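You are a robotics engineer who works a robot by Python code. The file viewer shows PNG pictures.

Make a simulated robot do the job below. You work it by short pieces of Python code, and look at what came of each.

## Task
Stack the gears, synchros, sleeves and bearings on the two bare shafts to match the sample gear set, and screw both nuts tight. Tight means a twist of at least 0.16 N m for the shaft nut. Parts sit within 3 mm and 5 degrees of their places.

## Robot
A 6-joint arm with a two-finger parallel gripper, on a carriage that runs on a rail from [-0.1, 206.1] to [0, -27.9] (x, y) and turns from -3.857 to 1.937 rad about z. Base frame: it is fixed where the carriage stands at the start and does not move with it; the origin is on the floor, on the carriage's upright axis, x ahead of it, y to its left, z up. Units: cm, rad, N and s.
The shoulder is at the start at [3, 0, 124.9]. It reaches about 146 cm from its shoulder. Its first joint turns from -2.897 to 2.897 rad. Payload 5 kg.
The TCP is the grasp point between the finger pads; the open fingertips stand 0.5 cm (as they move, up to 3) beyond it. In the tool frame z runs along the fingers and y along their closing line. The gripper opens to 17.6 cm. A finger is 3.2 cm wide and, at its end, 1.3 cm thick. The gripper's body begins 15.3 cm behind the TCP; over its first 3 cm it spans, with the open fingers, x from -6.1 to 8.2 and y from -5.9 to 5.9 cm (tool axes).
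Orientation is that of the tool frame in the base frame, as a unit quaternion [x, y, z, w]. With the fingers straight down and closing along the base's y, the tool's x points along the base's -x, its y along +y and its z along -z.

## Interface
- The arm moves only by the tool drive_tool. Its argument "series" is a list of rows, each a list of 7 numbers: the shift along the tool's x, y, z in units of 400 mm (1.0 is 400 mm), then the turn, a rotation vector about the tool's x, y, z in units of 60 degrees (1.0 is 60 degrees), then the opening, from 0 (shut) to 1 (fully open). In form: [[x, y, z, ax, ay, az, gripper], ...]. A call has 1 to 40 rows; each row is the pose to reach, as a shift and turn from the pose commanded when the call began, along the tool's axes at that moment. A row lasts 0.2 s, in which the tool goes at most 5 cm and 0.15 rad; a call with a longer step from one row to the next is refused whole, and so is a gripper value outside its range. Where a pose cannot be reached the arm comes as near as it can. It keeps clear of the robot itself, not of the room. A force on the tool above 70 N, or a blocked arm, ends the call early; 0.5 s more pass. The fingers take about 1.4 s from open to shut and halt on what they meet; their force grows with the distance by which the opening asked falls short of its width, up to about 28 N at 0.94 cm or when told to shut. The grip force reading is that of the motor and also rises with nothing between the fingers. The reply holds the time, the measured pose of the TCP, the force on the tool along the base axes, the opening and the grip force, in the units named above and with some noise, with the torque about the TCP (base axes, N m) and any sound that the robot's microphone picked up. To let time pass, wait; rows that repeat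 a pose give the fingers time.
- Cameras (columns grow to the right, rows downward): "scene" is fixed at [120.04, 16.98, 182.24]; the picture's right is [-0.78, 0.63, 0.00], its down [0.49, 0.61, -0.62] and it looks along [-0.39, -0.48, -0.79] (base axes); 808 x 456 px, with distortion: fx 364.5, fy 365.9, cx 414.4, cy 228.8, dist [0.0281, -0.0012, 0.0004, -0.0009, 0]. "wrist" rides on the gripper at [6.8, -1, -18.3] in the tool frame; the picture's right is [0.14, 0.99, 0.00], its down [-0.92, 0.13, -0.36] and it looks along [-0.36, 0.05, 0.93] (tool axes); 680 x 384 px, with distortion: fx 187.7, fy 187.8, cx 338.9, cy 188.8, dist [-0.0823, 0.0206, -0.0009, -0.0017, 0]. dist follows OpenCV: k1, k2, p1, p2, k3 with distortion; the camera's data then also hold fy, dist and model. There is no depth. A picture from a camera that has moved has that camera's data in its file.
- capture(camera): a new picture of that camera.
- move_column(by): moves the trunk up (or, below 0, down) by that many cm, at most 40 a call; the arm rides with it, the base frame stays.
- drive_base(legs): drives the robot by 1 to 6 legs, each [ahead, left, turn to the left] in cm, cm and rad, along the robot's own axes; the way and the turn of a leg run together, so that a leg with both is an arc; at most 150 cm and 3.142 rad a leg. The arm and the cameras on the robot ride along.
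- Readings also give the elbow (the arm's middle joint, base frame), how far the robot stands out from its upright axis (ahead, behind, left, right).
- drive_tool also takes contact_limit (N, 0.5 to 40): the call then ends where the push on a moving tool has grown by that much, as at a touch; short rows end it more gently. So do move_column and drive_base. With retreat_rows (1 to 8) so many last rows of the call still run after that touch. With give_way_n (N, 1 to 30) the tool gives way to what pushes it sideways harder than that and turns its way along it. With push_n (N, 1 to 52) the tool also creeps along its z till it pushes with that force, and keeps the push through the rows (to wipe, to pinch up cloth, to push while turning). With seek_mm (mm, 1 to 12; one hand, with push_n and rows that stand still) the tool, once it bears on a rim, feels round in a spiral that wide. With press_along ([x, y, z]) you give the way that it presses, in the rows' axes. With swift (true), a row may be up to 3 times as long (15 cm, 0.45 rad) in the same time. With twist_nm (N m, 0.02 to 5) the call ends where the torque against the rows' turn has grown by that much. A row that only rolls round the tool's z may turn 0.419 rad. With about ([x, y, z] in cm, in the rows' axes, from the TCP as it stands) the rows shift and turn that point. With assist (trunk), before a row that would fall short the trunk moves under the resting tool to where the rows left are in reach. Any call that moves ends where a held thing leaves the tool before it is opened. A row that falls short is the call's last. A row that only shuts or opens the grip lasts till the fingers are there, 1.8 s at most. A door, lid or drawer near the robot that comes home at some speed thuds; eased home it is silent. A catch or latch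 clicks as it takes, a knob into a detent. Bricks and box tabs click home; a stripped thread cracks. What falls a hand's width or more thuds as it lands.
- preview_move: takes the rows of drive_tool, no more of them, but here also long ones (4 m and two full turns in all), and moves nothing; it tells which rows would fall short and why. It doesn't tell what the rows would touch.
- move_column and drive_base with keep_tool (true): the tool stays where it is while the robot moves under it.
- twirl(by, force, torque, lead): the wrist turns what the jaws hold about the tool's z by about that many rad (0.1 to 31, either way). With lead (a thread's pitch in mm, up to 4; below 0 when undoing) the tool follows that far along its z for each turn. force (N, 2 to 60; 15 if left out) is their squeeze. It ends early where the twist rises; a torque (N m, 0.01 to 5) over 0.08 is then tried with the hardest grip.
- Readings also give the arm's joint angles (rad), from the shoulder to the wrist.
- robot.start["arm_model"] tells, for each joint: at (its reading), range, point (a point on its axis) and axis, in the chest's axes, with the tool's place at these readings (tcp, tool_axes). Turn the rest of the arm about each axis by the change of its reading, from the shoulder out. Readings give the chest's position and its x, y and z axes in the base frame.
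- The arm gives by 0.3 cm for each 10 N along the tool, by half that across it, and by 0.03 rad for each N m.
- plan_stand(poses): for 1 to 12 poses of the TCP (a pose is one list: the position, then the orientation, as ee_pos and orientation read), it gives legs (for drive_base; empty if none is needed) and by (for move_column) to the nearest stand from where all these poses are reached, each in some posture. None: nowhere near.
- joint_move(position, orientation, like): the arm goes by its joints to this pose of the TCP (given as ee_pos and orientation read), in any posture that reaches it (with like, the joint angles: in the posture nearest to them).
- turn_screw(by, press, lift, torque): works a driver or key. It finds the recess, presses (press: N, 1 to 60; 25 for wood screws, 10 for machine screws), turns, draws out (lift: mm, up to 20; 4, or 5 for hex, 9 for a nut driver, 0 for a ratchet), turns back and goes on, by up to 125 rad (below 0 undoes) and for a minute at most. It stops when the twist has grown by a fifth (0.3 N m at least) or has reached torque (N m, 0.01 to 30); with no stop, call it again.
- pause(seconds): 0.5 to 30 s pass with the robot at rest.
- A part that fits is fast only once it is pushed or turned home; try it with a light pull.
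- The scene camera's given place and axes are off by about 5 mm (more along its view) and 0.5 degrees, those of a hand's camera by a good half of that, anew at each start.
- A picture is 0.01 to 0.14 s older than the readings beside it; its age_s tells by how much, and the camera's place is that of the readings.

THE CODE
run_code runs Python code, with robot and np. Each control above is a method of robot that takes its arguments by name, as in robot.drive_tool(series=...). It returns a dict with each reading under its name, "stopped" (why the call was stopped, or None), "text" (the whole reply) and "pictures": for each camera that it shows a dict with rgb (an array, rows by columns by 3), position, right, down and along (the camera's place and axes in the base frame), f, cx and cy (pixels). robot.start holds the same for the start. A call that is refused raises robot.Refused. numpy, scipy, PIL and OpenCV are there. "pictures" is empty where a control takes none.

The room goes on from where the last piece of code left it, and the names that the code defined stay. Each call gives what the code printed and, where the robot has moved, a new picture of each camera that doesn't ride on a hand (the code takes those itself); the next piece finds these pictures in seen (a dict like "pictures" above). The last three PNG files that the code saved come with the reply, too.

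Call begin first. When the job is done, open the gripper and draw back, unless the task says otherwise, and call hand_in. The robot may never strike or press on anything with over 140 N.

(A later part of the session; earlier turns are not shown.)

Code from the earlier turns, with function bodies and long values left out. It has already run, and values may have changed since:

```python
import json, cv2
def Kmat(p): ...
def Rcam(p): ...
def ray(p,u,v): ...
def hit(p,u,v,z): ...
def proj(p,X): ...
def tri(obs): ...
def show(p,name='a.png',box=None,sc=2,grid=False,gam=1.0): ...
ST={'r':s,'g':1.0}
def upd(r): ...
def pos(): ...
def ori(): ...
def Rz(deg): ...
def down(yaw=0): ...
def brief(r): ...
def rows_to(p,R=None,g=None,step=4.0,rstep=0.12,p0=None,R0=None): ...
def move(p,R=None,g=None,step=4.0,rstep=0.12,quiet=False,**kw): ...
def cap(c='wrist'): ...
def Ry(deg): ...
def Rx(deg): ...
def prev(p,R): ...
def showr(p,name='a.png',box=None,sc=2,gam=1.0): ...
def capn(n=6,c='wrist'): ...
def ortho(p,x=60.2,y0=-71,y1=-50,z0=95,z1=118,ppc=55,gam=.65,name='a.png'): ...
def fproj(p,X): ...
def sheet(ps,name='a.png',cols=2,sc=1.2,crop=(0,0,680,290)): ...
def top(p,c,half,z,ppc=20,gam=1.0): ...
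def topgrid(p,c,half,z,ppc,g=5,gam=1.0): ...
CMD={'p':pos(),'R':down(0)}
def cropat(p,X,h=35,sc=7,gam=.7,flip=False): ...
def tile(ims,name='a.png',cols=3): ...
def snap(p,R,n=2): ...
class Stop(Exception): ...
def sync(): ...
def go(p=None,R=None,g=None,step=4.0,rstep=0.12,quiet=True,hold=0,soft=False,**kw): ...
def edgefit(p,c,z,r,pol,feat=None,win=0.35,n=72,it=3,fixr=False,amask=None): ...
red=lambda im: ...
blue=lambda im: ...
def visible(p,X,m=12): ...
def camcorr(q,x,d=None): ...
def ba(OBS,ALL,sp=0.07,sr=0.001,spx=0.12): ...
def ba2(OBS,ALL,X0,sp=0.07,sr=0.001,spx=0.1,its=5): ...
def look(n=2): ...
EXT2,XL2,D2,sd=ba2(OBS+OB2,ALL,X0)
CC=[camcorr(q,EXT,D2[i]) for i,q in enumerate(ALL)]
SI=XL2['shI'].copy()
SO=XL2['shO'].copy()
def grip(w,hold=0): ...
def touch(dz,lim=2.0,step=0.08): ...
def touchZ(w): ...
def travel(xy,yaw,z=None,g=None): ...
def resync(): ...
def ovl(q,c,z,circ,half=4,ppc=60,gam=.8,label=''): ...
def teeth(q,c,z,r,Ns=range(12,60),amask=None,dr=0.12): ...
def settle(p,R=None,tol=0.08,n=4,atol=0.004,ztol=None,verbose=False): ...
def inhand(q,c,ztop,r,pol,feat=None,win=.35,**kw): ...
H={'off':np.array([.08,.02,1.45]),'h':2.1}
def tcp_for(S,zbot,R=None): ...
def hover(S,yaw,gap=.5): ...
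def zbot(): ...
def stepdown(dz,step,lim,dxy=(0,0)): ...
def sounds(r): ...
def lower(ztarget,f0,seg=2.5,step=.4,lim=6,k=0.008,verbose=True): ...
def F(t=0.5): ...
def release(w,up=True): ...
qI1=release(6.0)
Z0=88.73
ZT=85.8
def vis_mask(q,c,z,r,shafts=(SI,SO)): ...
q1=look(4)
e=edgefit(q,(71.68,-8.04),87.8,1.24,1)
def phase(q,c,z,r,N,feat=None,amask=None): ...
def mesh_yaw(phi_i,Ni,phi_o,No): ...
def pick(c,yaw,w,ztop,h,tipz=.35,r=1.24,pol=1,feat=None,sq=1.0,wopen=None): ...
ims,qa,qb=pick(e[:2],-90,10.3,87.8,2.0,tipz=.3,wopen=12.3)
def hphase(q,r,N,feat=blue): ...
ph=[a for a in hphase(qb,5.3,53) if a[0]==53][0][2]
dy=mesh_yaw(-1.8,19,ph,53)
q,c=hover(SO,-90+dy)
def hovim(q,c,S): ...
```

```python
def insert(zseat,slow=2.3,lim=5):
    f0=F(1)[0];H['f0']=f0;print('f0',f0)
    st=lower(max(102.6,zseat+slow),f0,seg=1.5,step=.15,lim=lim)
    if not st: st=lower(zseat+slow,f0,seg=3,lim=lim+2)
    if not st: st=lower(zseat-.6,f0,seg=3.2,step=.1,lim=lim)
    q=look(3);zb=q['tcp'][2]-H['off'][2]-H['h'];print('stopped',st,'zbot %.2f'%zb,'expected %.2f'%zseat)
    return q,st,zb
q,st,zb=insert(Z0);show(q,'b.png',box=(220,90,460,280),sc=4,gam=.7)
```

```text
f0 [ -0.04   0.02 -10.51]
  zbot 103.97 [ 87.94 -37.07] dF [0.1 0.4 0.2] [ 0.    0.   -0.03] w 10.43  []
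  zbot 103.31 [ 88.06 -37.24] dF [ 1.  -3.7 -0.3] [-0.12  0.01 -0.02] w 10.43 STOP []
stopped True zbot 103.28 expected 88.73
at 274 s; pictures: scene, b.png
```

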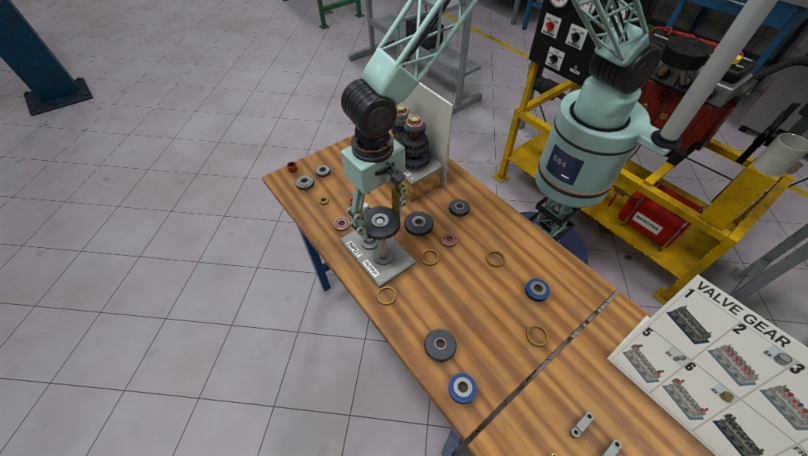

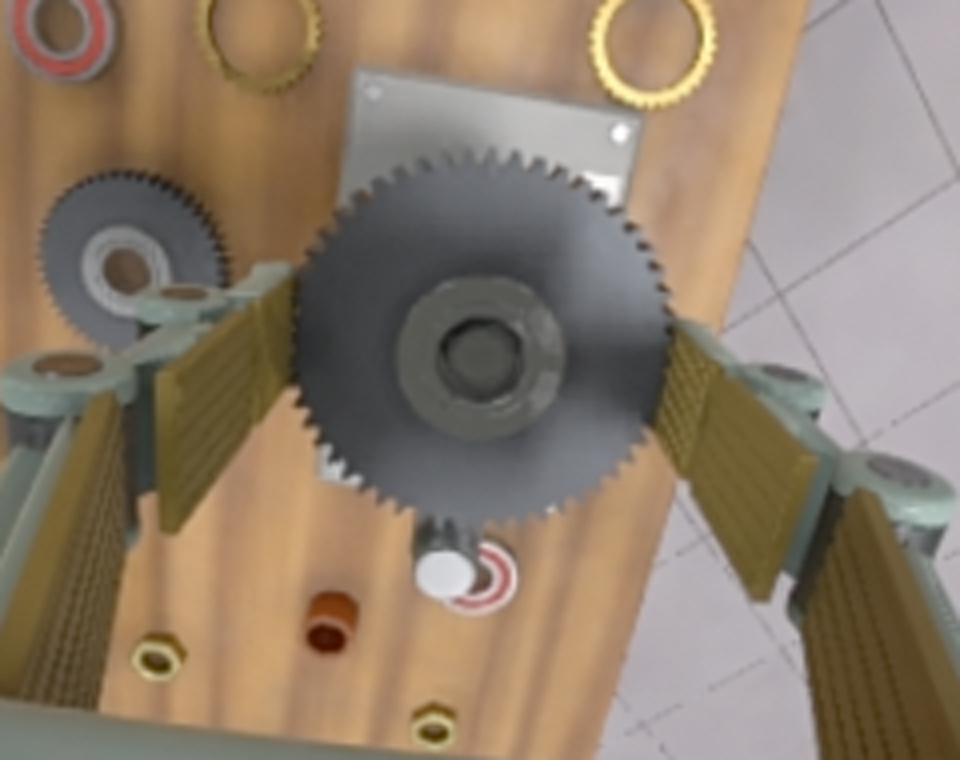

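```python
def lower(ztarget,f0,seg=2.5,step=.4,lim=6,k=0.012,verbose=True,retry=0):
    f,t=F();f=f-f0
    dxy=np.clip(f[:2]*k,-.1,.1)*(np.abs(f[:2])>1.2);fails=0
    while True:
        rem=CMD['p'][2]-H['off'][2]-H['h']-ztarget
        if rem<.03: return False
        z1=CMD['p'][2]
        r=stepdown(min(seg,rem),step,lim,dxy);snd=sounds(r)
        f,t=F();f=f-f0
        if verbose: print('  zbot %.2f'%zbot(),pos()[:2],'dF',f.round(1),t,'w',ST['r']['gripper_width'],'STOP' if r['stopped'] else '',snd)
        dxy=np.clip(f[:2]*k,-.1,.1)*(np.abs(f[:2])>1.2)
        if r['stopped']:
            fails=fails+1 if z1-CMD['p'][2]<.4 else 1
            if fails>retry: return True
            if np.abs(dxy).max()>0:
                go(CMD['p']+[*dxy,0]);dxy=np.zeros(2)
def insert(zseat,slow=2.3,lim=6,f0=None):
    if f0 is None: f0=F(1)[0]
    H['f0']=f0;print('f0',f0)
    st=lower(max(102.6,zseat+slow),f0,seg=1.5,step=.15,lim=lim,retry=2)
    if not st: st=lower(zseat+slow,f0,seg=3,lim=lim+2,retry=2)
    if not st: st=lower(zseat-.6,f0,seg=3.2,step=.1,lim=lim)
    q=look(3);zb=q['tcp'][2]-H['off'][2]-H['h'];print('stopped',st,'zbot %.2f'%zb,'expected %.2f'%zseat)
    return q,st,zb
q,st,zb=insert(Z0,f0=H['f0']);show(q,'b.png',box=(220,90,460,280),sc=4,gam=.7)
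```

```text
f0 [ -0.04   0.02 -10.51]
  zbot 102.98 [ 87.98 -37.33] dF [ 0.6 -3.5 -0.1] [-0.07 -0.02 -0.01] w 10.43 STOP []
  zbot 102.67 [ 87.89 -37.37] dF [ 1.9 -3.6  0.2] [-0.07 -0.04 -0.01] w 10.43  []
  zbot 99.85 [ 87.9  -37.42] dF [ 2.  -3.2  0.4] [-0.05 -0.02 -0.01] w 10.43  []
  zbot 96.67 [ 88.01 -37.47] dF [-0.2  0.4 -0.1] [0.03 0.02 0.  ] w 10.43  []
  zbot 93.85 [ 88.06 -37.24] dF [-1.3 -0.4  0. ] [-0.01  0.05 -0.02] w 10.43  []
  zbot 91.19 [ 87.99 -37.38] dF [ 0.  -0.9  0.4] [ 0.04 -0.03  0.02] w 10.43  []
  zbot 88.78 [ 88.05 -37.23] dF [-0.2 -0.2  1.8] [0.   0.01 0.05] w 10.43 STOP []
stopped True zbot 88.77 expected 88.73
at 296 s; pictures: scene, b.png
```

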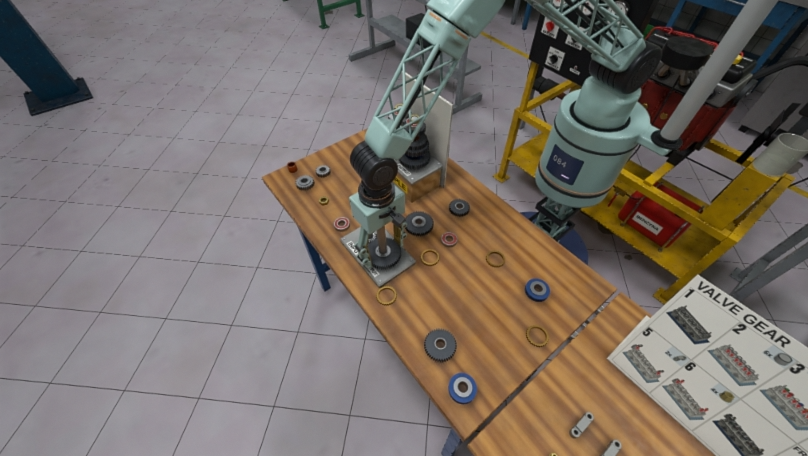

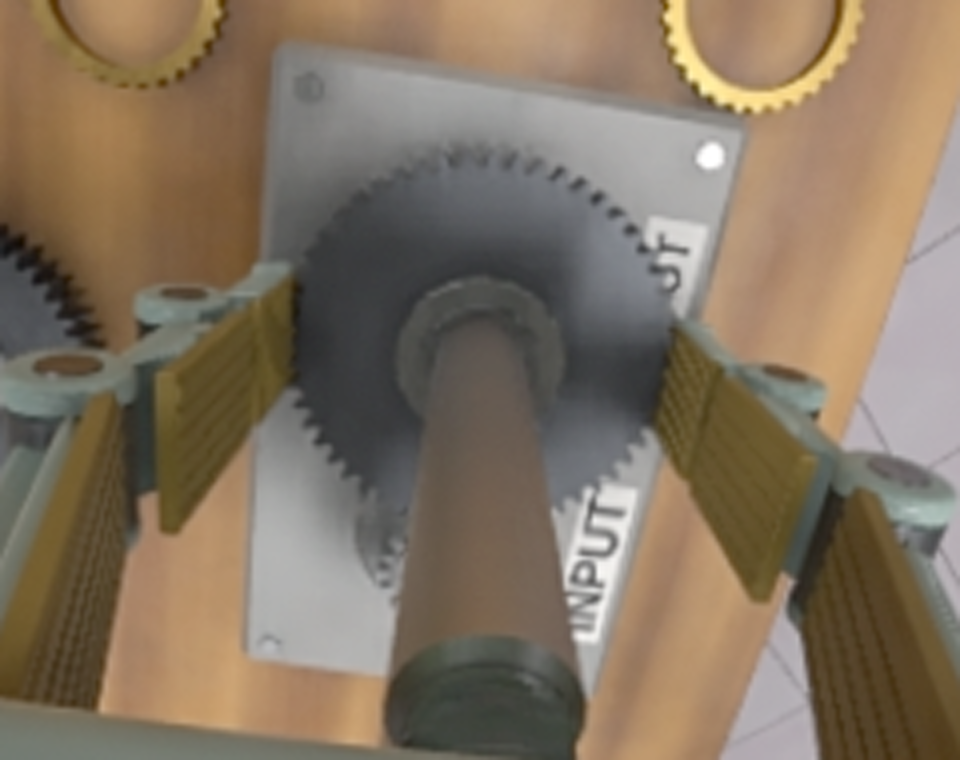

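```python
SI[:2]=[87.99,-44.45];SO[:2]=[87.99,-37.28]
release(12.3)
go([90,-40.5,111],down(0),g=1.0)
q1=look(4);ims=[ovl(q1,(88,-41),Z0+1.8,[(*SI[:2],2.1,(255,0,0)),(*SO[:2],5.5,(255,0,0))],half=8,ppc=50)]
go([90,-40.5,112])
travel((82.5,-61.6),90,94,g=5.5/17.6)
q=settle([82.5,-61.6,93.5],down(90),n=1,atol=.006)
for z in (88.4,88.6,88.8): print(z,edgefit(q,(82.5,-61.6),z,1.22,1,None,win=.3).round(2),edgefit(CC[6],(82.5,-61.6),z,1.22,1,None,win=.3).round(2),edgefit(CC[5],(82.5,-61.6),z,1.22,1,None,win=.4).round(2))
e=edgefit(q,(82.5,-61.6),88.6,1.22,1)
ims.append(ovl(q,e,88.6,[(*e[:3],(255,0,0))],half=4,ppc=100));tile(ims,cols=2)
```

```text
released 12.28 []
88.4 [ 82.65 -61.68   1.23   0.03   0.94] [ 82.64 -61.67   1.27   0.01   0.75] [ 82.67 -61.46   1.25   0.02   1.  ]
88.6 [ 82.65 -61.73   1.22   0.03   0.94] [ 82.63 -61.73   1.26   0.01   0.75] [ 82.66 -61.61   1.24   0.02   1.  ]
88.8 [ 82.41 -61.71   1.38   0.05   0.82] [ 82.62 -61.78   1.25   0.01   0.75] [ 82.65 -61.76   1.23   0.02   1.  ]
at 312 s; pictures: scene, a.png
```

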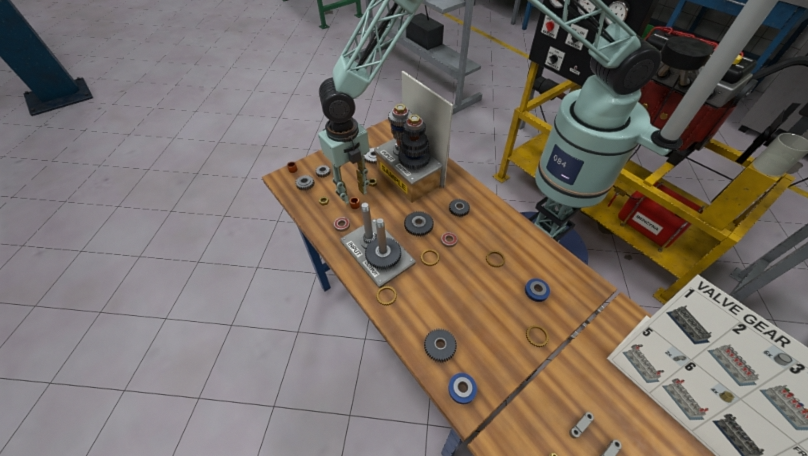

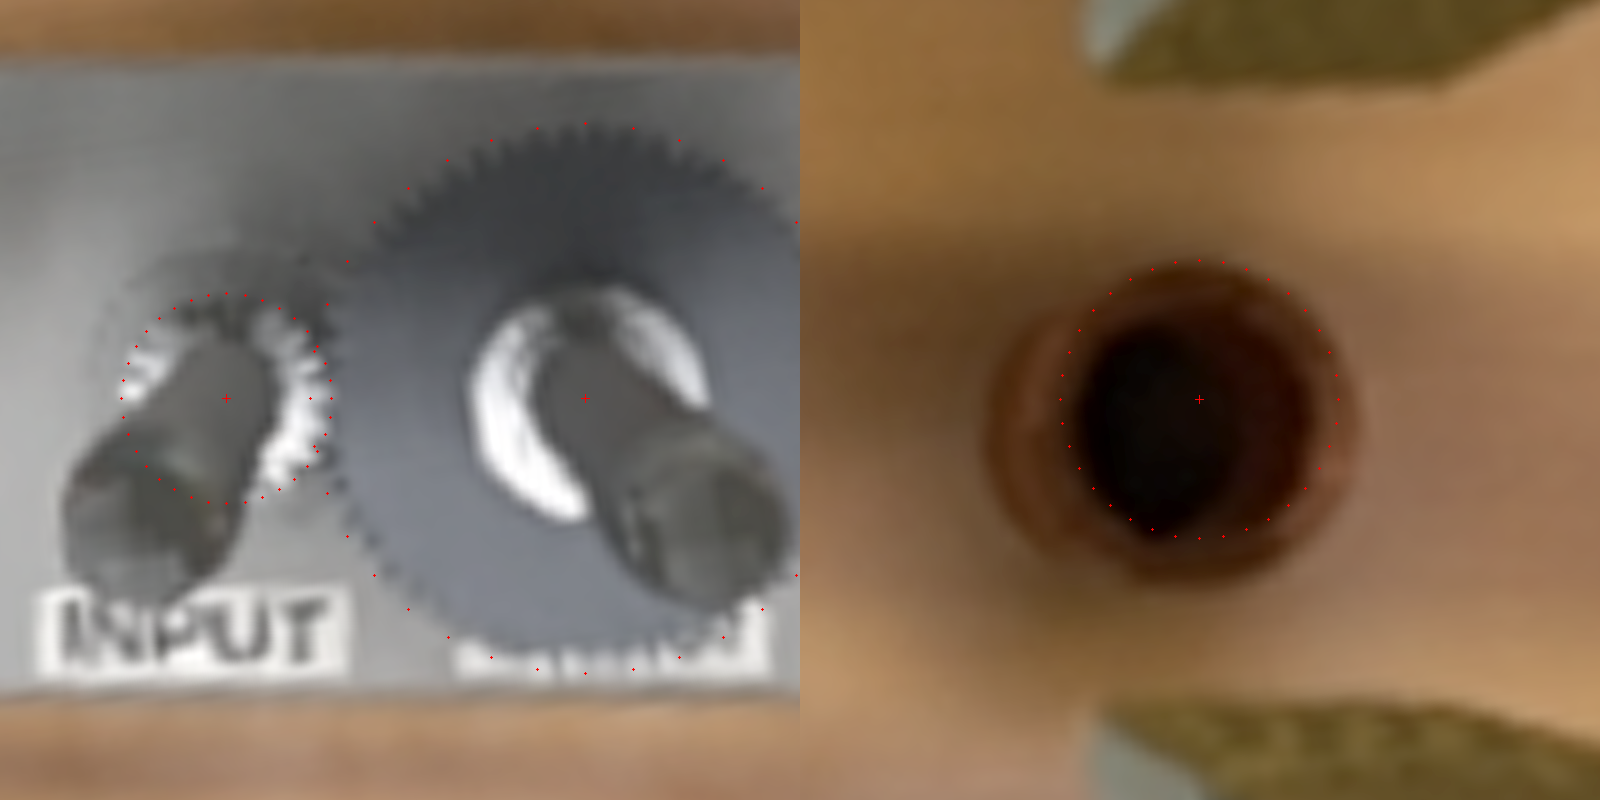

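```python
def inhand(q,c,ztop,r,pol,feat=None,win=.22,**kw):
    pr=q['Rt'].inv().apply(np.r_[c[:2],ztop]-q['tcp']);pr[1]=0.03
    c0=q['tcp']+q['Rt'].apply(pr)
    e=edgefit(q,c0,ztop,r,pol,feat,win=win,**kw)
    if e is None or e[4]<.6 or abs(e[2]-r)>.1 or np.linalg.norm(e[:2]-c0[:2])>.2:
        print('fit poor',e,'-> prior');return pr,np.r_[c0[:2],r,0,0]
    off=q['Rt'].inv().apply(np.r_[e[:2],ztop]-q['tcp']);print('prior',pr.round(2))
    return off,e
ims,qa,qb=pick((82.65,-61.76),90,3.1,88.62,2.82,tipz=.7,r=1.23,wopen=5)
q,c=hover(SI,90)
tile(ims+hovim(q,c,SI),cols=2)
```

```text
t 320.3 p [82.66, -61.91, 89.6] F [-0.1, 0.1, 0.4] T [-0.01, 0.04, 0.0] w 3.29 gf 27.8 stop None 
dF [ 0.1  0.  -0.6] [0.01 0.04 0.01]
prior [-0.01  0.03  0.99]
off [0.03 0.06 0.99] fit [ 82.59 -61.8    1.2    0.04   0.82] tcp [ 82.64 -61.77  89.61]
lifted dF [-0.1  0.3 -1.5] [ 0.01  0.01 -0.01] w 3.29
hover: part at [ 88.03 -44.5  108.35] err [ 0.04 -0.05]
at 333 s; pictures: scene, a.png
```

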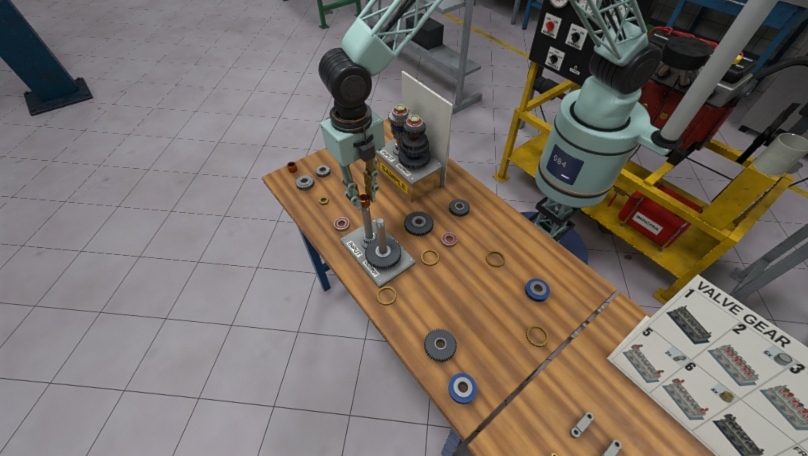

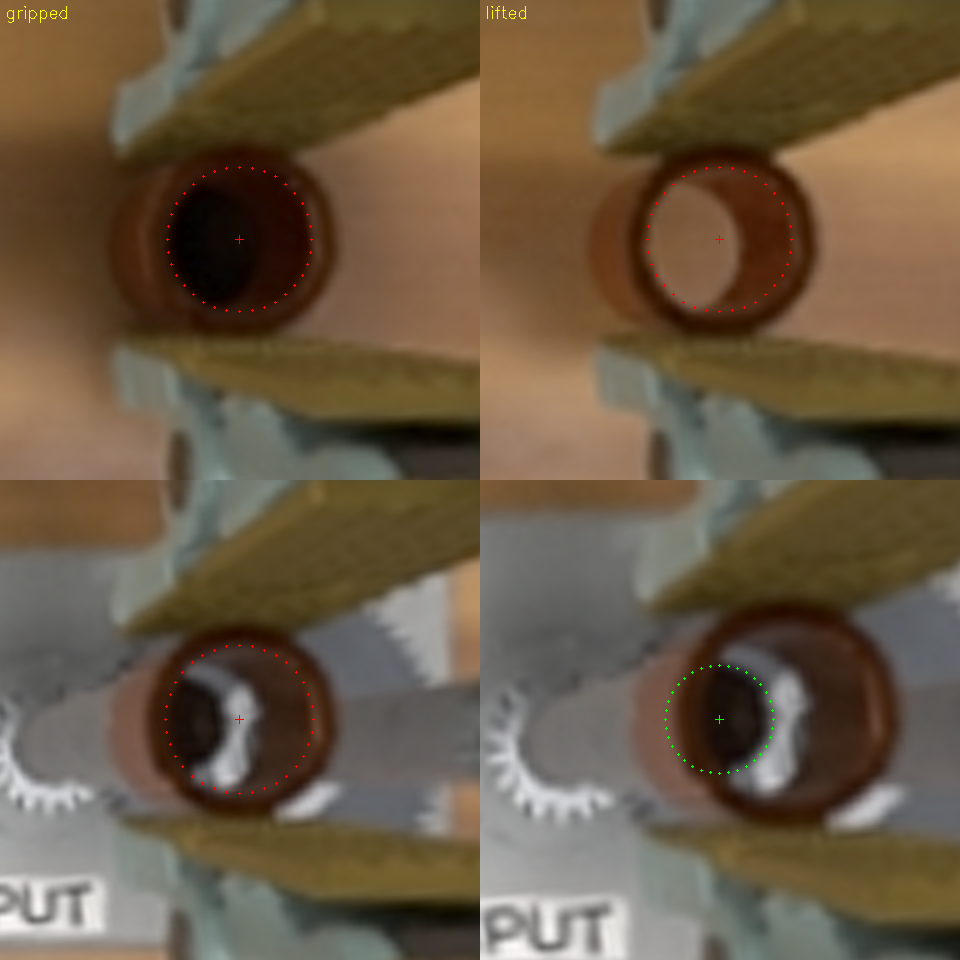

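```python
q,st,zb=insert(Z0+2.0,slow=1.0)
if st and abs(zb-Z0-2)<.25:
    qq=release(5.0);show(qq,'b.png',box=(220,90,460,280),sc=4,gam=.7)
```

```text
f0 [ 0.2   0.17 -0.87]
  zbot 103.93 [ 88.11 -44.43] dF [-0.2 -0.4  0. ] [-0.01  0.01 -0.01] w 3.29  []
  zbot 103.45 [ 88.04 -44.46] dF [-1.5 -1.3  0.4] [-0.04  0.1  -0.01] w 3.29 STOP []
  zbot 102.63 [ 88.08 -44.41] dF [ 0.  -0.2  0. ] [ 0.01  0.   -0.01] w 3.29  []
  zbot 99.58 [ 87.99 -44.5 ] dF [ 0.3 -0.4  0.1] [-0.04  0.01  0.02] w 3.29  []
  zbot 96.56 [ 87.98 -44.42] dF [-1.8 -3.5  1.1] [-0.13  0.05 -0.01] w 3.29  []
  zbot 93.58 [ 87.98 -44.52] dF [-0.5 -0.2  0.4] [-0.02  0.03  0.01] w 3.29  []
  zbot 91.67 [ 88.03 -44.46] dF [-0.7 -0.2  0. ] [-0.03  0.03 -0.04] w 3.29  []
  zbot 90.86 [ 87.95 -44.59] dF [-0.4 -0.4  0.8] [-0.02 -0.02  0.  ] w 3.29 STOP []
stopped True zbot 90.87 expected 90.73
released 4.97 []
at 361 s; pictures: scene, b.png
```

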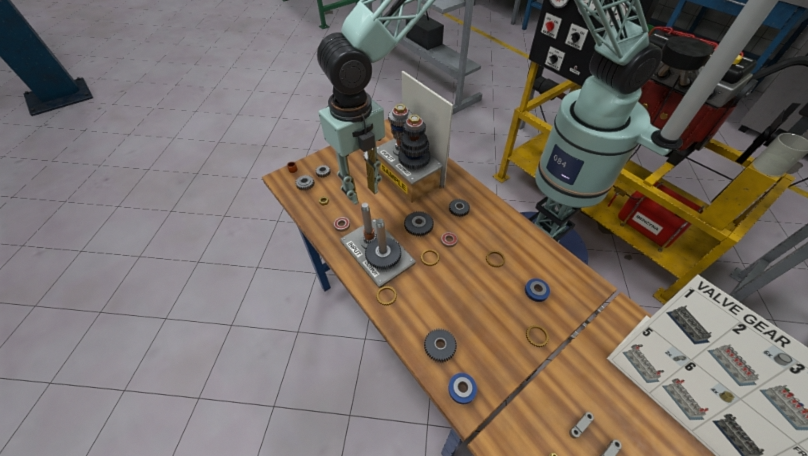

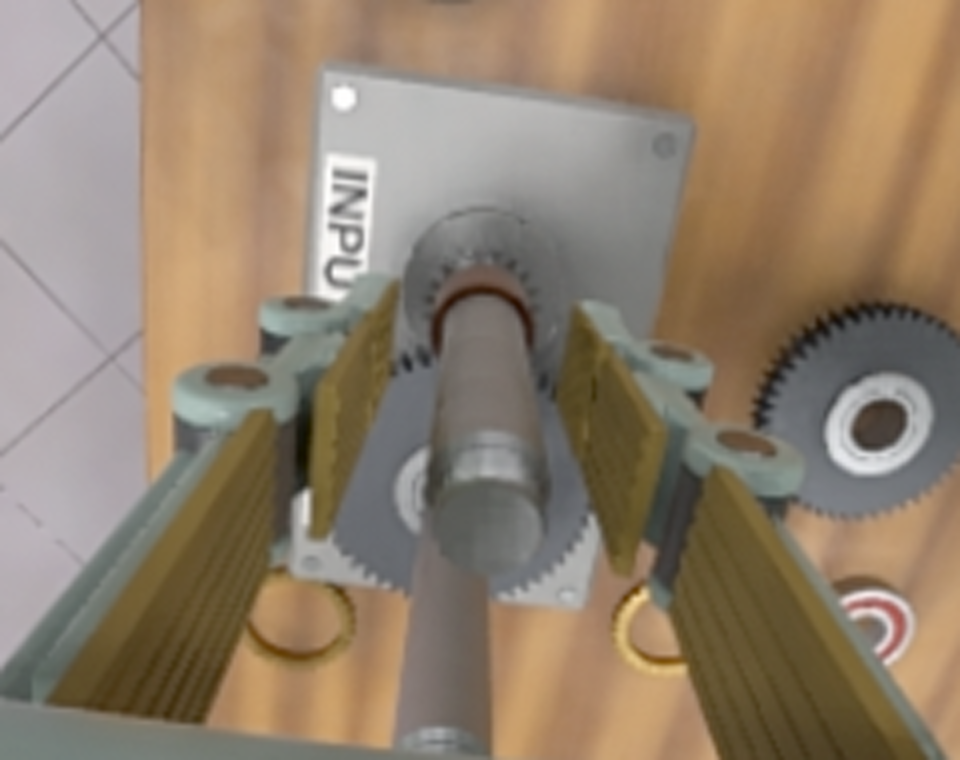

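```python
travel((94.7,-26.9),-90,93,g=8/17.6)
q=settle([94.7,-26.9,91.5],down(-90),n=1,atol=.006)
brass=lambda im:100*(im[...,1]-im[...,2])/(im.sum(2)/3+10)
for r_,pol in ((2.35,1),(2.85,-1)): print(edgefit(q,(94.7,-26.9),86.45,r_,pol,brass,win=.4).round(2))
e=edgefit(q,(94.7,-26.9),86.45,2.35,1,brass,win=.4)
ims=[ovl(q,e,86.45,[(*e[:3],(255,0,0))],half=5,ppc=80)]
o=dict(q);o['rgb']=np.repeat(np.clip(brass(q['rgb'].astype(float))*2.5,0,255).astype(np.uint8)[...,None],3,2)
ims.append(ovl(o,e,86.45,[(*e[:3],(255,0,0))],half=5,ppc=80));tile(ims,cols=2)
```

```text
[ 94.77 -26.57   2.28   0.04   0.94]
[ 94.83 -26.73   2.92   0.05   0.86]
at 371 s; pictures: scene, a.png
```

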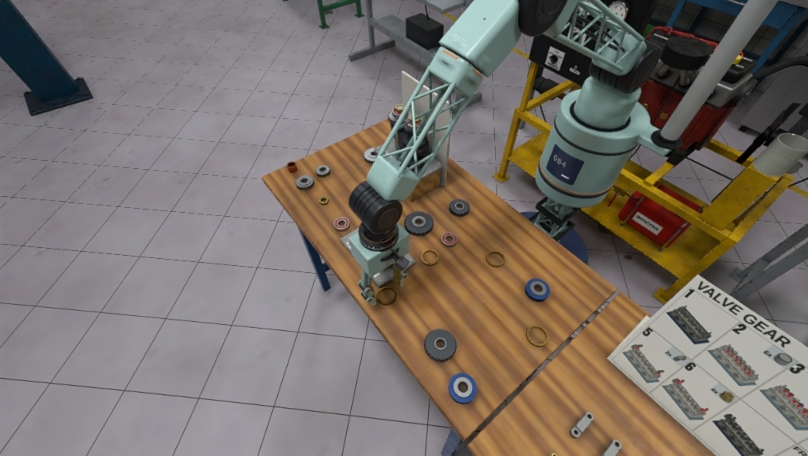

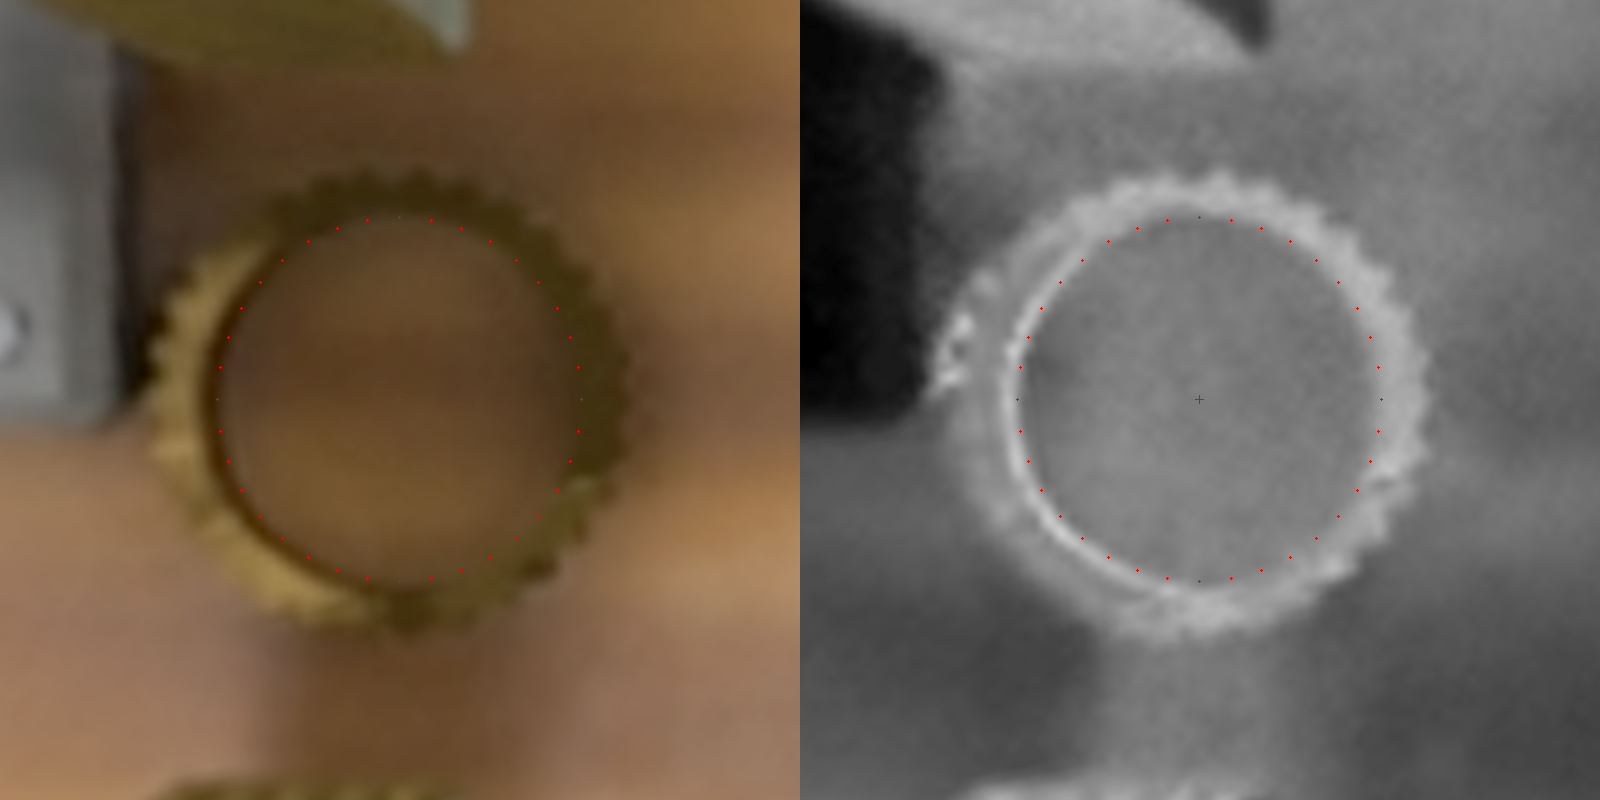

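```python
RH=0.66
def ringfit(q,c,zb,win=.35): return edgefit(q,c,zb+RH/2,2.33,1,brass,win=win)
def pickring(c,yaw):
    R=down(yaw);grip(7.2)
    go([c[0],c[1],89.9],R,step=1.0,contact_limit=8)
    q=settle([c[0],c[1],89.6],R,n=2,atol=.005)
    r=touch(1.2,2.5,.06);q=look(2);print('touch',r['stopped'] is not None,q['tcp'].round(2),'exp',touchZ(7.2))
    zt=0.5*(q['tcp'][2]+touchZ(7.2))
    q=settle([c[0],c[1],zt+.22],R,n=2,atol=.006,tol=.12,ztol=.07)
    f0,_=F();grip(6.1);rr=grip(4.7,2);brief(rr);f1,t1=F();print('dF',(f1-f0).round(1),t1)
    q=look(3);e=ringfit(q,c,ZT);off=q['Rt'].inv().apply(np.r_[e[:2],ZT+RH/2]-q['tcp']);off[2]-=RH/2
    print('off',off.round(2),'fit',e.round(2),'tcp',q['tcp'].round(2))
    H.update(off=off,h=RH,yaw=yaw,r=2.39)
    ims=[ovl(q,e,ZT+RH/2,[(*e[:3],(255,0,0))],label='gripped')]
    go(CMD['p']+[0,0,4],step=.7);f2,t2=F();print('lifted dF',(f2-f0).round(1),t2,'w',ST['r']['gripper_width'])
    q2=look(3);c2=q2['tcp']+q2['Rt'].apply(off);e2=ringfit(q2,c2,c2[2]-RH)
    off2=q2['Rt'].inv().apply(np.r_[e2[:2],c2[2]-RH/2]-q2['tcp']);print('off lifted',off2.round(2),e2.round(2))
    ims.append(ovl(q2,e2,c2[2]-RH/2,[(*e2[:3],(255,0,0))],label='lifted'))
    H['off'][:2]=(off[:2]+off2[:2])/2
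    return ims,q,q2
e=ringfit(q,(94.8,-26.7),ZT);print(e)
ims,qa,qb=pickring(e[:2],-90);tile(ims,cols=2)
```

```text
[ 94.78361893 -26.64930848   2.30724186   0.04043352   0.94444444]
touch True [ 94.84 -26.57  88.87] exp 88.89468595180328
t 382.4 p [94.82, -26.49, 89.31] F [0.6, 0.1, 0.2] T [-0.03, -0.02, 0.02] w 5.81 gf 25.4 stop None 
dF [-0.2  0.6  0.5] [-0.04 -0.06  0.02]
off [-0.13  0.05  2.69] fit [ 94.88 -26.7    2.31   0.04   0.9 ] tcp [ 94.83 -26.56  89.15]
lifted dF [ 0.1  0.3 -0.1] [0. 0. 0.] w 5.81
off lifted [-0.14  0.04  3.02] [ 94.87 -26.68   2.35   0.05   0.86]
at 386 s; pictures: scene, a.png
```

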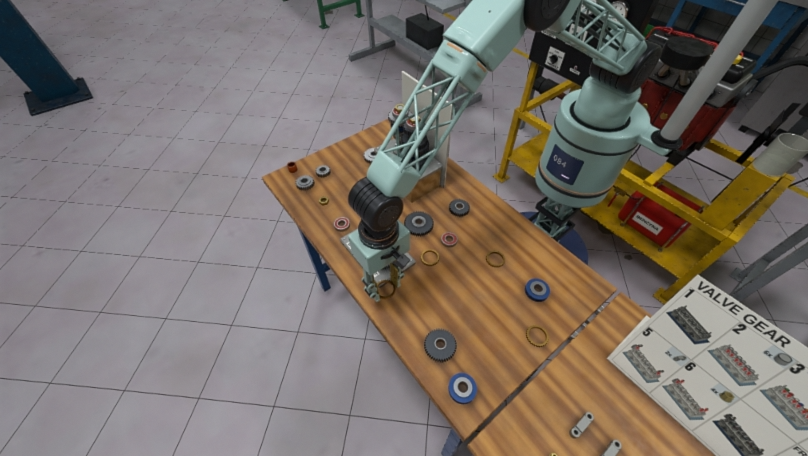

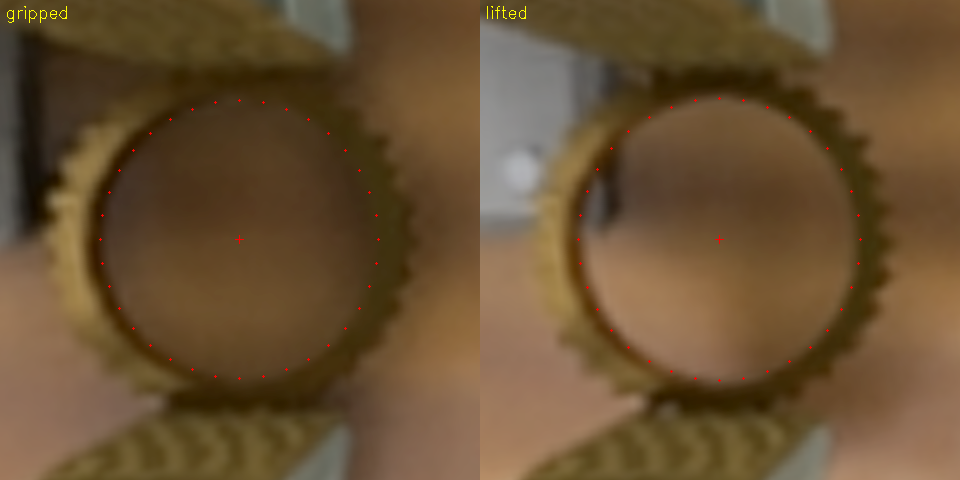

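```python
def ringdown(S,yaw,zseat,gap=.6):
    q,c=hover(S,yaw,gap=1.0)
    R=down(yaw);p=tcp_for(S,zseat+gap+.8,R)
    go(p,R,step=.5,contact_limit=6)
    q=settle(tcp_for(S,zseat+gap,R),R,tol=.05,n=4,atol=.006,ztol=.15)
    c=q['tcp']+q['Rt'].apply(H['off']);print('ring at',c.round(2),'err',(c[:2]-S[:2]).round(2))
    return q,c
q,c=ringdown(SO,-90,Z0+1.83)
tile([ovl(q,c,c[2],[(*c[:2],2.39,(255,0,0))],half=4,ppc=90),ovl(q,SO,Z0+2.0,[(*SO[:2],2.29,(0,255,0))],half=4,ppc=90)],cols=2)
```

```text
hover: part at [ 88.04 -37.28 106.61] err [0.05 0.  ]
ring at [ 87.98 -37.4   91.87] err [-0.01 -0.12]
at 405 s; pictures: scene, a.png
```

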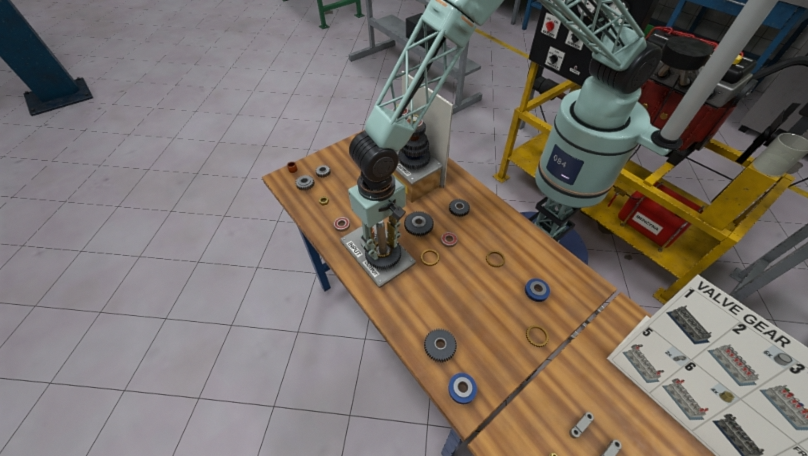

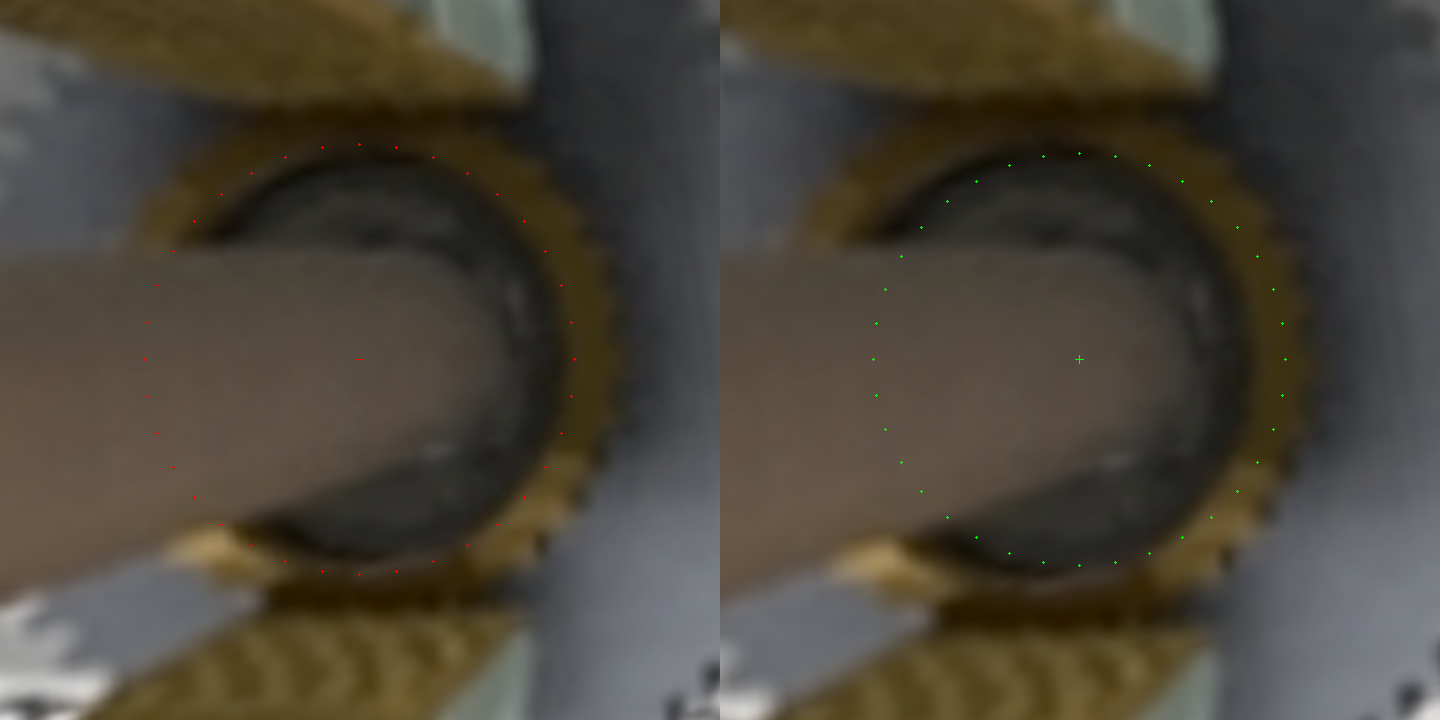

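```python
go(CMD['p']+[0,.12,0]);q=look(2);c=q['tcp']+q['Rt'].apply(H['off']);print('err',(c[:2]-SO[:2]).round(2))
f0=F(1)[0]
r=stepdown(1.1,.06,4);f,t=F();q=look(3);c=q['tcp']+q['Rt'].apply(H['off']);print(r['stopped'],'zbot',c[2]-RH,'err',(c[:2]-SO[:2]).round(2),f-f0,t)
go(CMD['p']-[0,0,.12]);f,t=F();q=look(3);c=q['tcp']+q['Rt'].apply(H['off']);print('zbot',c[2]-RH,'err',(c[:2]-SO[:2]).round(2),f-f0,t)
tile([ovl(q,c,c[2],[(*c[:2],2.33,(255,0,0))],half=4,ppc=90,gam=.6),ovl(q,SO,Z0+2.0,[(*SO[:2],2.29,(0,255,0)),(*SO[:2],1.17,(0,255,0))],half=4,ppc=90,gam=.6)],cols=2)
```

```text
err [0.01 0.  ]
stopped in row 16: the force on the tool changed by as much as was asked; the commanded pose now lies on the row's line, as far along as the tool got zbot 90.63736611206303 err [0.12 0.01] [-0.16  0.04  0.24] [0.04 0.03 0.01]
zbot 90.63331428587233 err [ 0.08 -0.01] [0.83 1.4  2.73] [0.   0.06 0.  ]
at 413 s; pictures: scene, a.png
```

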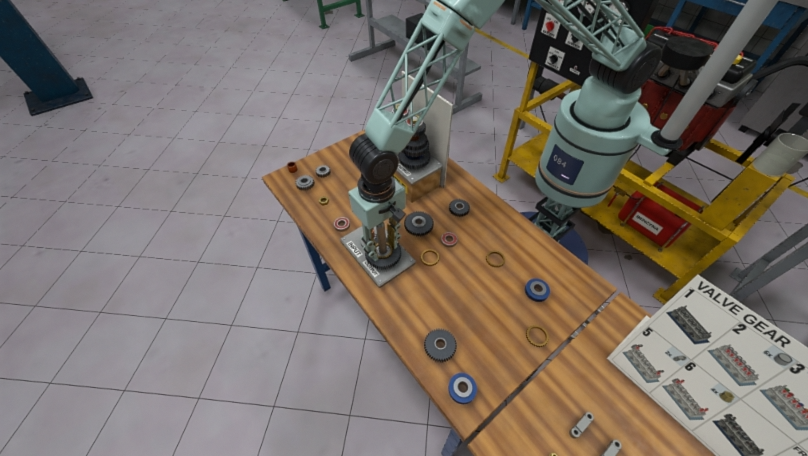

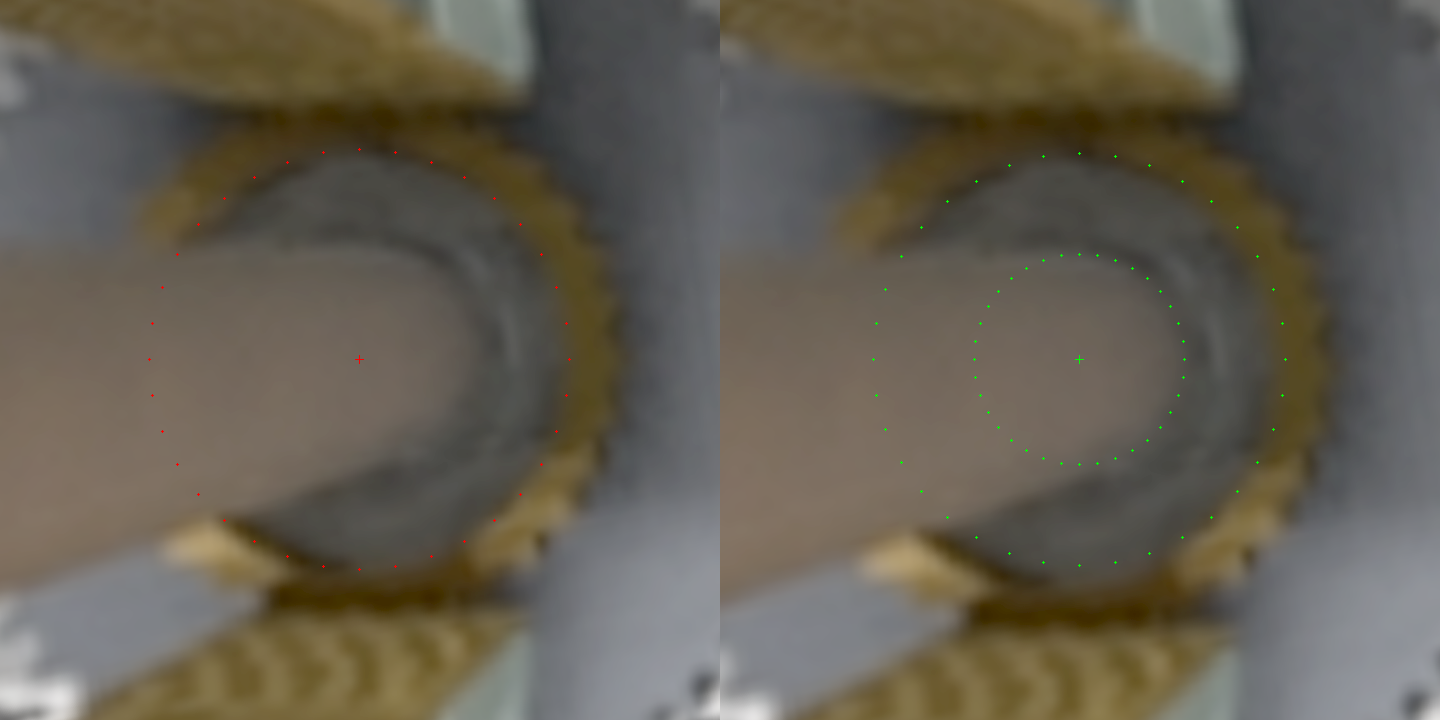

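```python
p0=CMD['p']+[0,0,.06]
for d in [(-.1,0),(-.2,0),(-.3,0),(-.1,0),(.1,0),(-.1,0),(-.1,.15),(-.1,.28),(-.1,0),(-.1,-.15),(-.1,-.28),(-.1,0)]:
    go(p0+[*d,0]);f,t=F();q=look(1);c=q['tcp']+q['Rt'].apply(H['off']);print(d,'zbot %.2f'%(c[2]-RH),'err',(c[:2]-SO[:2]).round(2),(f-f0).round(1),t)
q=look(3);c=q['tcp']+q['Rt'].apply(H['off'])
tile([ovl(q,c,c[2],[(*c[:2],2.33,(255,0,0))],half=4,ppc=90,gam=.6),ovl(q,SO,Z0+2.0,[(*SO[:2],2.29,(0,255,0)),(*SO[:2],1.17,(0,255,0))],half=4,ppc=90,gam=.6)],cols=2)
```

```text
(-0.1, 0) zbot 90.45 err [ 0.   -0.02] [ 0.6 -0.3  3. ] [-0.02  0.04  0.  ]
(-0.2, 0) zbot 90.47 err [0.   0.02] [ 3.6 -0.   2.7] [-0.03  0.03  0.02]
(-0.3, 0) zbot 90.56 err [-0.09  0.02] [ 3.5 -0.1  2.7] [-0.02 -0.05  0.05]
(-0.1, 0) zbot 90.58 err [-0.12 -0.04] [ 0.9 -0.1  3.5] [-0.02  0.03 -0.05]
(0.1, 0) zbot 90.57 err [-0.07  0.09] [-2.6 -0.4  3.8] [-0.01  0.05  0.  ]
(-0.1, 0) zbot 90.58 err [-0.05  0.  ] [-0.2 -0.7  3.4] [0.   0.   0.04]
(-0.1, 0.15) zbot 90.57 err [-0.05  0.08] [ 0.1 -3.3  0.7] [-0.09  0.04  0.03]
(-0.1, 0.28) zbot 90.57 err [-0.05  0.07] [ 0.2 -4.5  3.6] [-0.09  0.01  0.  ]
(-0.1, 0) zbot 90.56 err [-0.06  0.01] [-0.1 -1.5  0.8] [ 0.01  0.02 -0.05]
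(-0.1, -0.15) zbot 90.52 err [-0.05  0.01] [-0.3  1.2  0.5] [ 0.04 -0.04 -0.01]
(-0.1, -0.28) zbot 90.55 err [-0.09 -0.04] [0.6 4.6 0.1] [ 0.13 -0.01  0.05]
(-0.1, 0) zbot 90.53 err [-0.06 -0.01] [0.1 0.  0.7] [0.   0.03 0.  ]
at 430 s; pictures: scene, a.png
```

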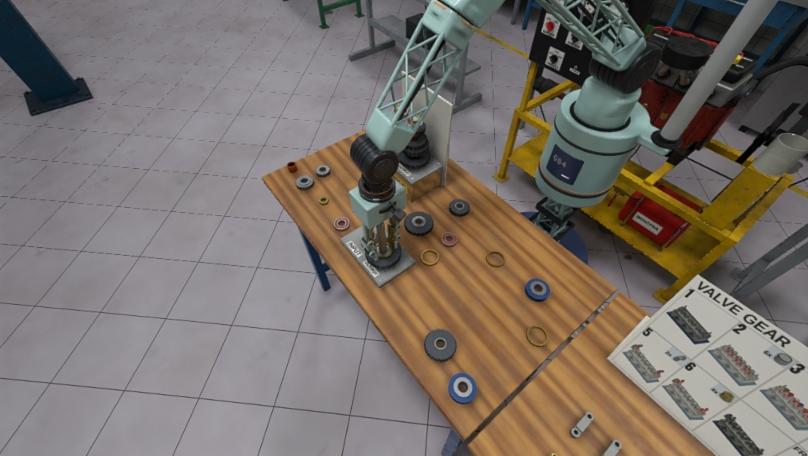

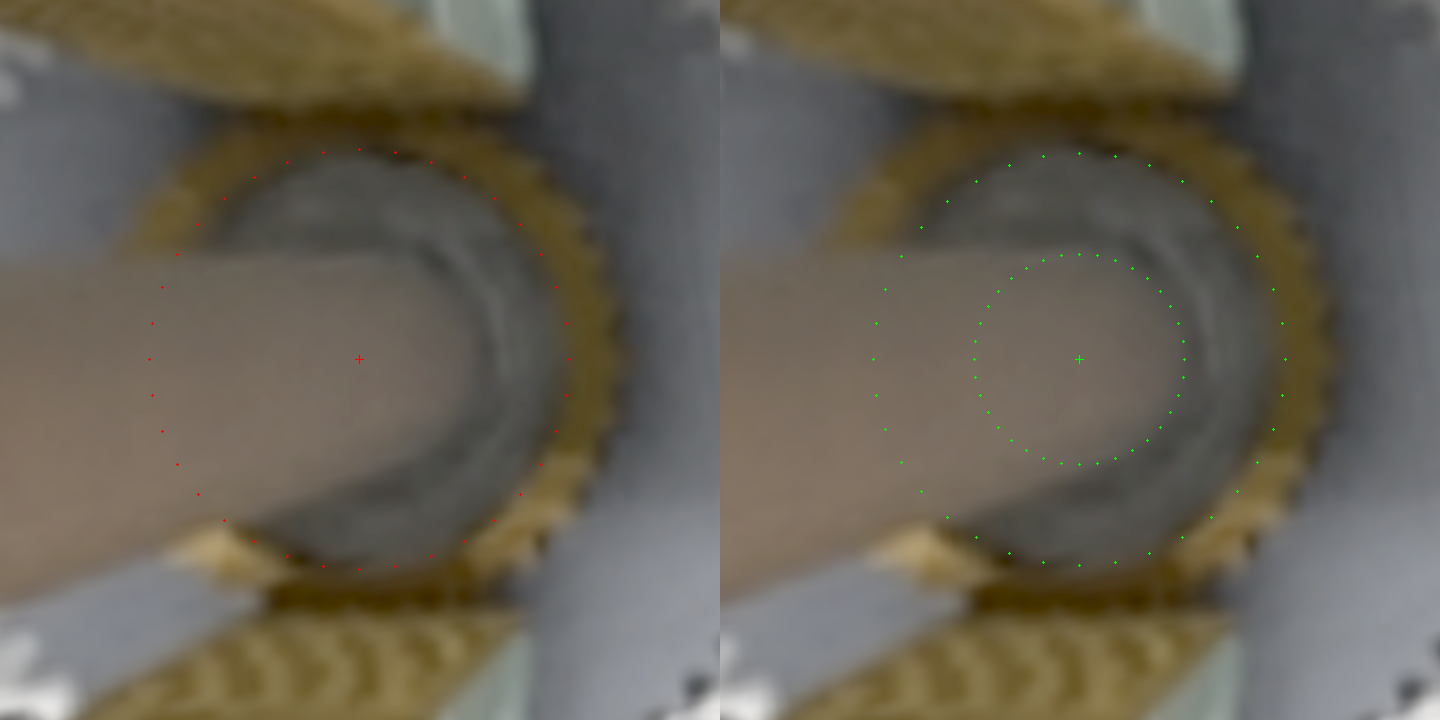

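```python
qq=release(7.2);ims=[ovl(qq,SO,Z0+2.5,[(*SO[:2],2.33,(0,255,0))],half=4,ppc=60,gam=.6)]
travel((59.6,-.56),-90,94,g=8.6/17.6)
q=settle([59.6,-.56,93],down(-90),n=1,atol=.006)
def tribore(qs,c,z,r=1.24,pol=1,feat=None):
    ob=[]
    for q in qs:
        e=edgefit(q,c,z,r,pol,feat,win=.3)
        if e is None: continue
        print('  ',e.round(2))
        if e[4]>.75 and abs(e[2]-r)<.12: ob.append((q,*fproj(q,np.array([e[0],e[1],z]))[0]))
    return tri(ob)
print(tribore([q,CC[7],CC[8],CC[9],CC[12]],(59.6,-.56),88.5))
print(tribore([CC[10],CC[11],CC[3],CC[16]],(95.05,5.45),88.4))
e=edgefit(q,(59.6,-.56),88.5,1.24,1,None,win=.3)
ims.append(ovl(q,e,88.5,[(*e[:3],(255,0,0))]));ims.append(cv2.resize(cropat(CC[7],(59.6,-.56,87.5),h=45),(480,480)));ims.append(cv2.resize(cropat(CC[11],(95,5.4,87.5),h=45),(480,480)));tile(ims,cols=2)
```

```text
released 7.16 []
   [59.62 -0.57  1.25  0.01  0.65]
   [59.68 -0.77  1.21  0.02  1.  ]
   [59.62 -0.63  1.23  0.01  1.  ]
   [59.66 -0.55  1.24  0.01  1.  ]
   [59.76 -0.68  1.23  0.01  1.  ]
(array([59.6072688 , -0.55999895, 88.28471537]), [array([-0.1, -0. ]), array([-0.1,  0.1]), array([0. , 0.2]), array([-0.3, -0. ])])
   [94.99  5.33  1.22  0.03  1.  ]
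   [94.85  5.28  1.2   0.02  1.  ]
   [95.02  5.21  1.2   0.02  1.  ]
   [95.    5.34  1.21  0.02  0.99]
(array([95.05675827,  5.41085676, 88.24124389]), [array([0.1, 0.2]), array([0.2, 0. ]), array([ 0.2, -0.3]), array([ 0.1, -0.2])])
at 442 s; pictures: scene, a.png
```

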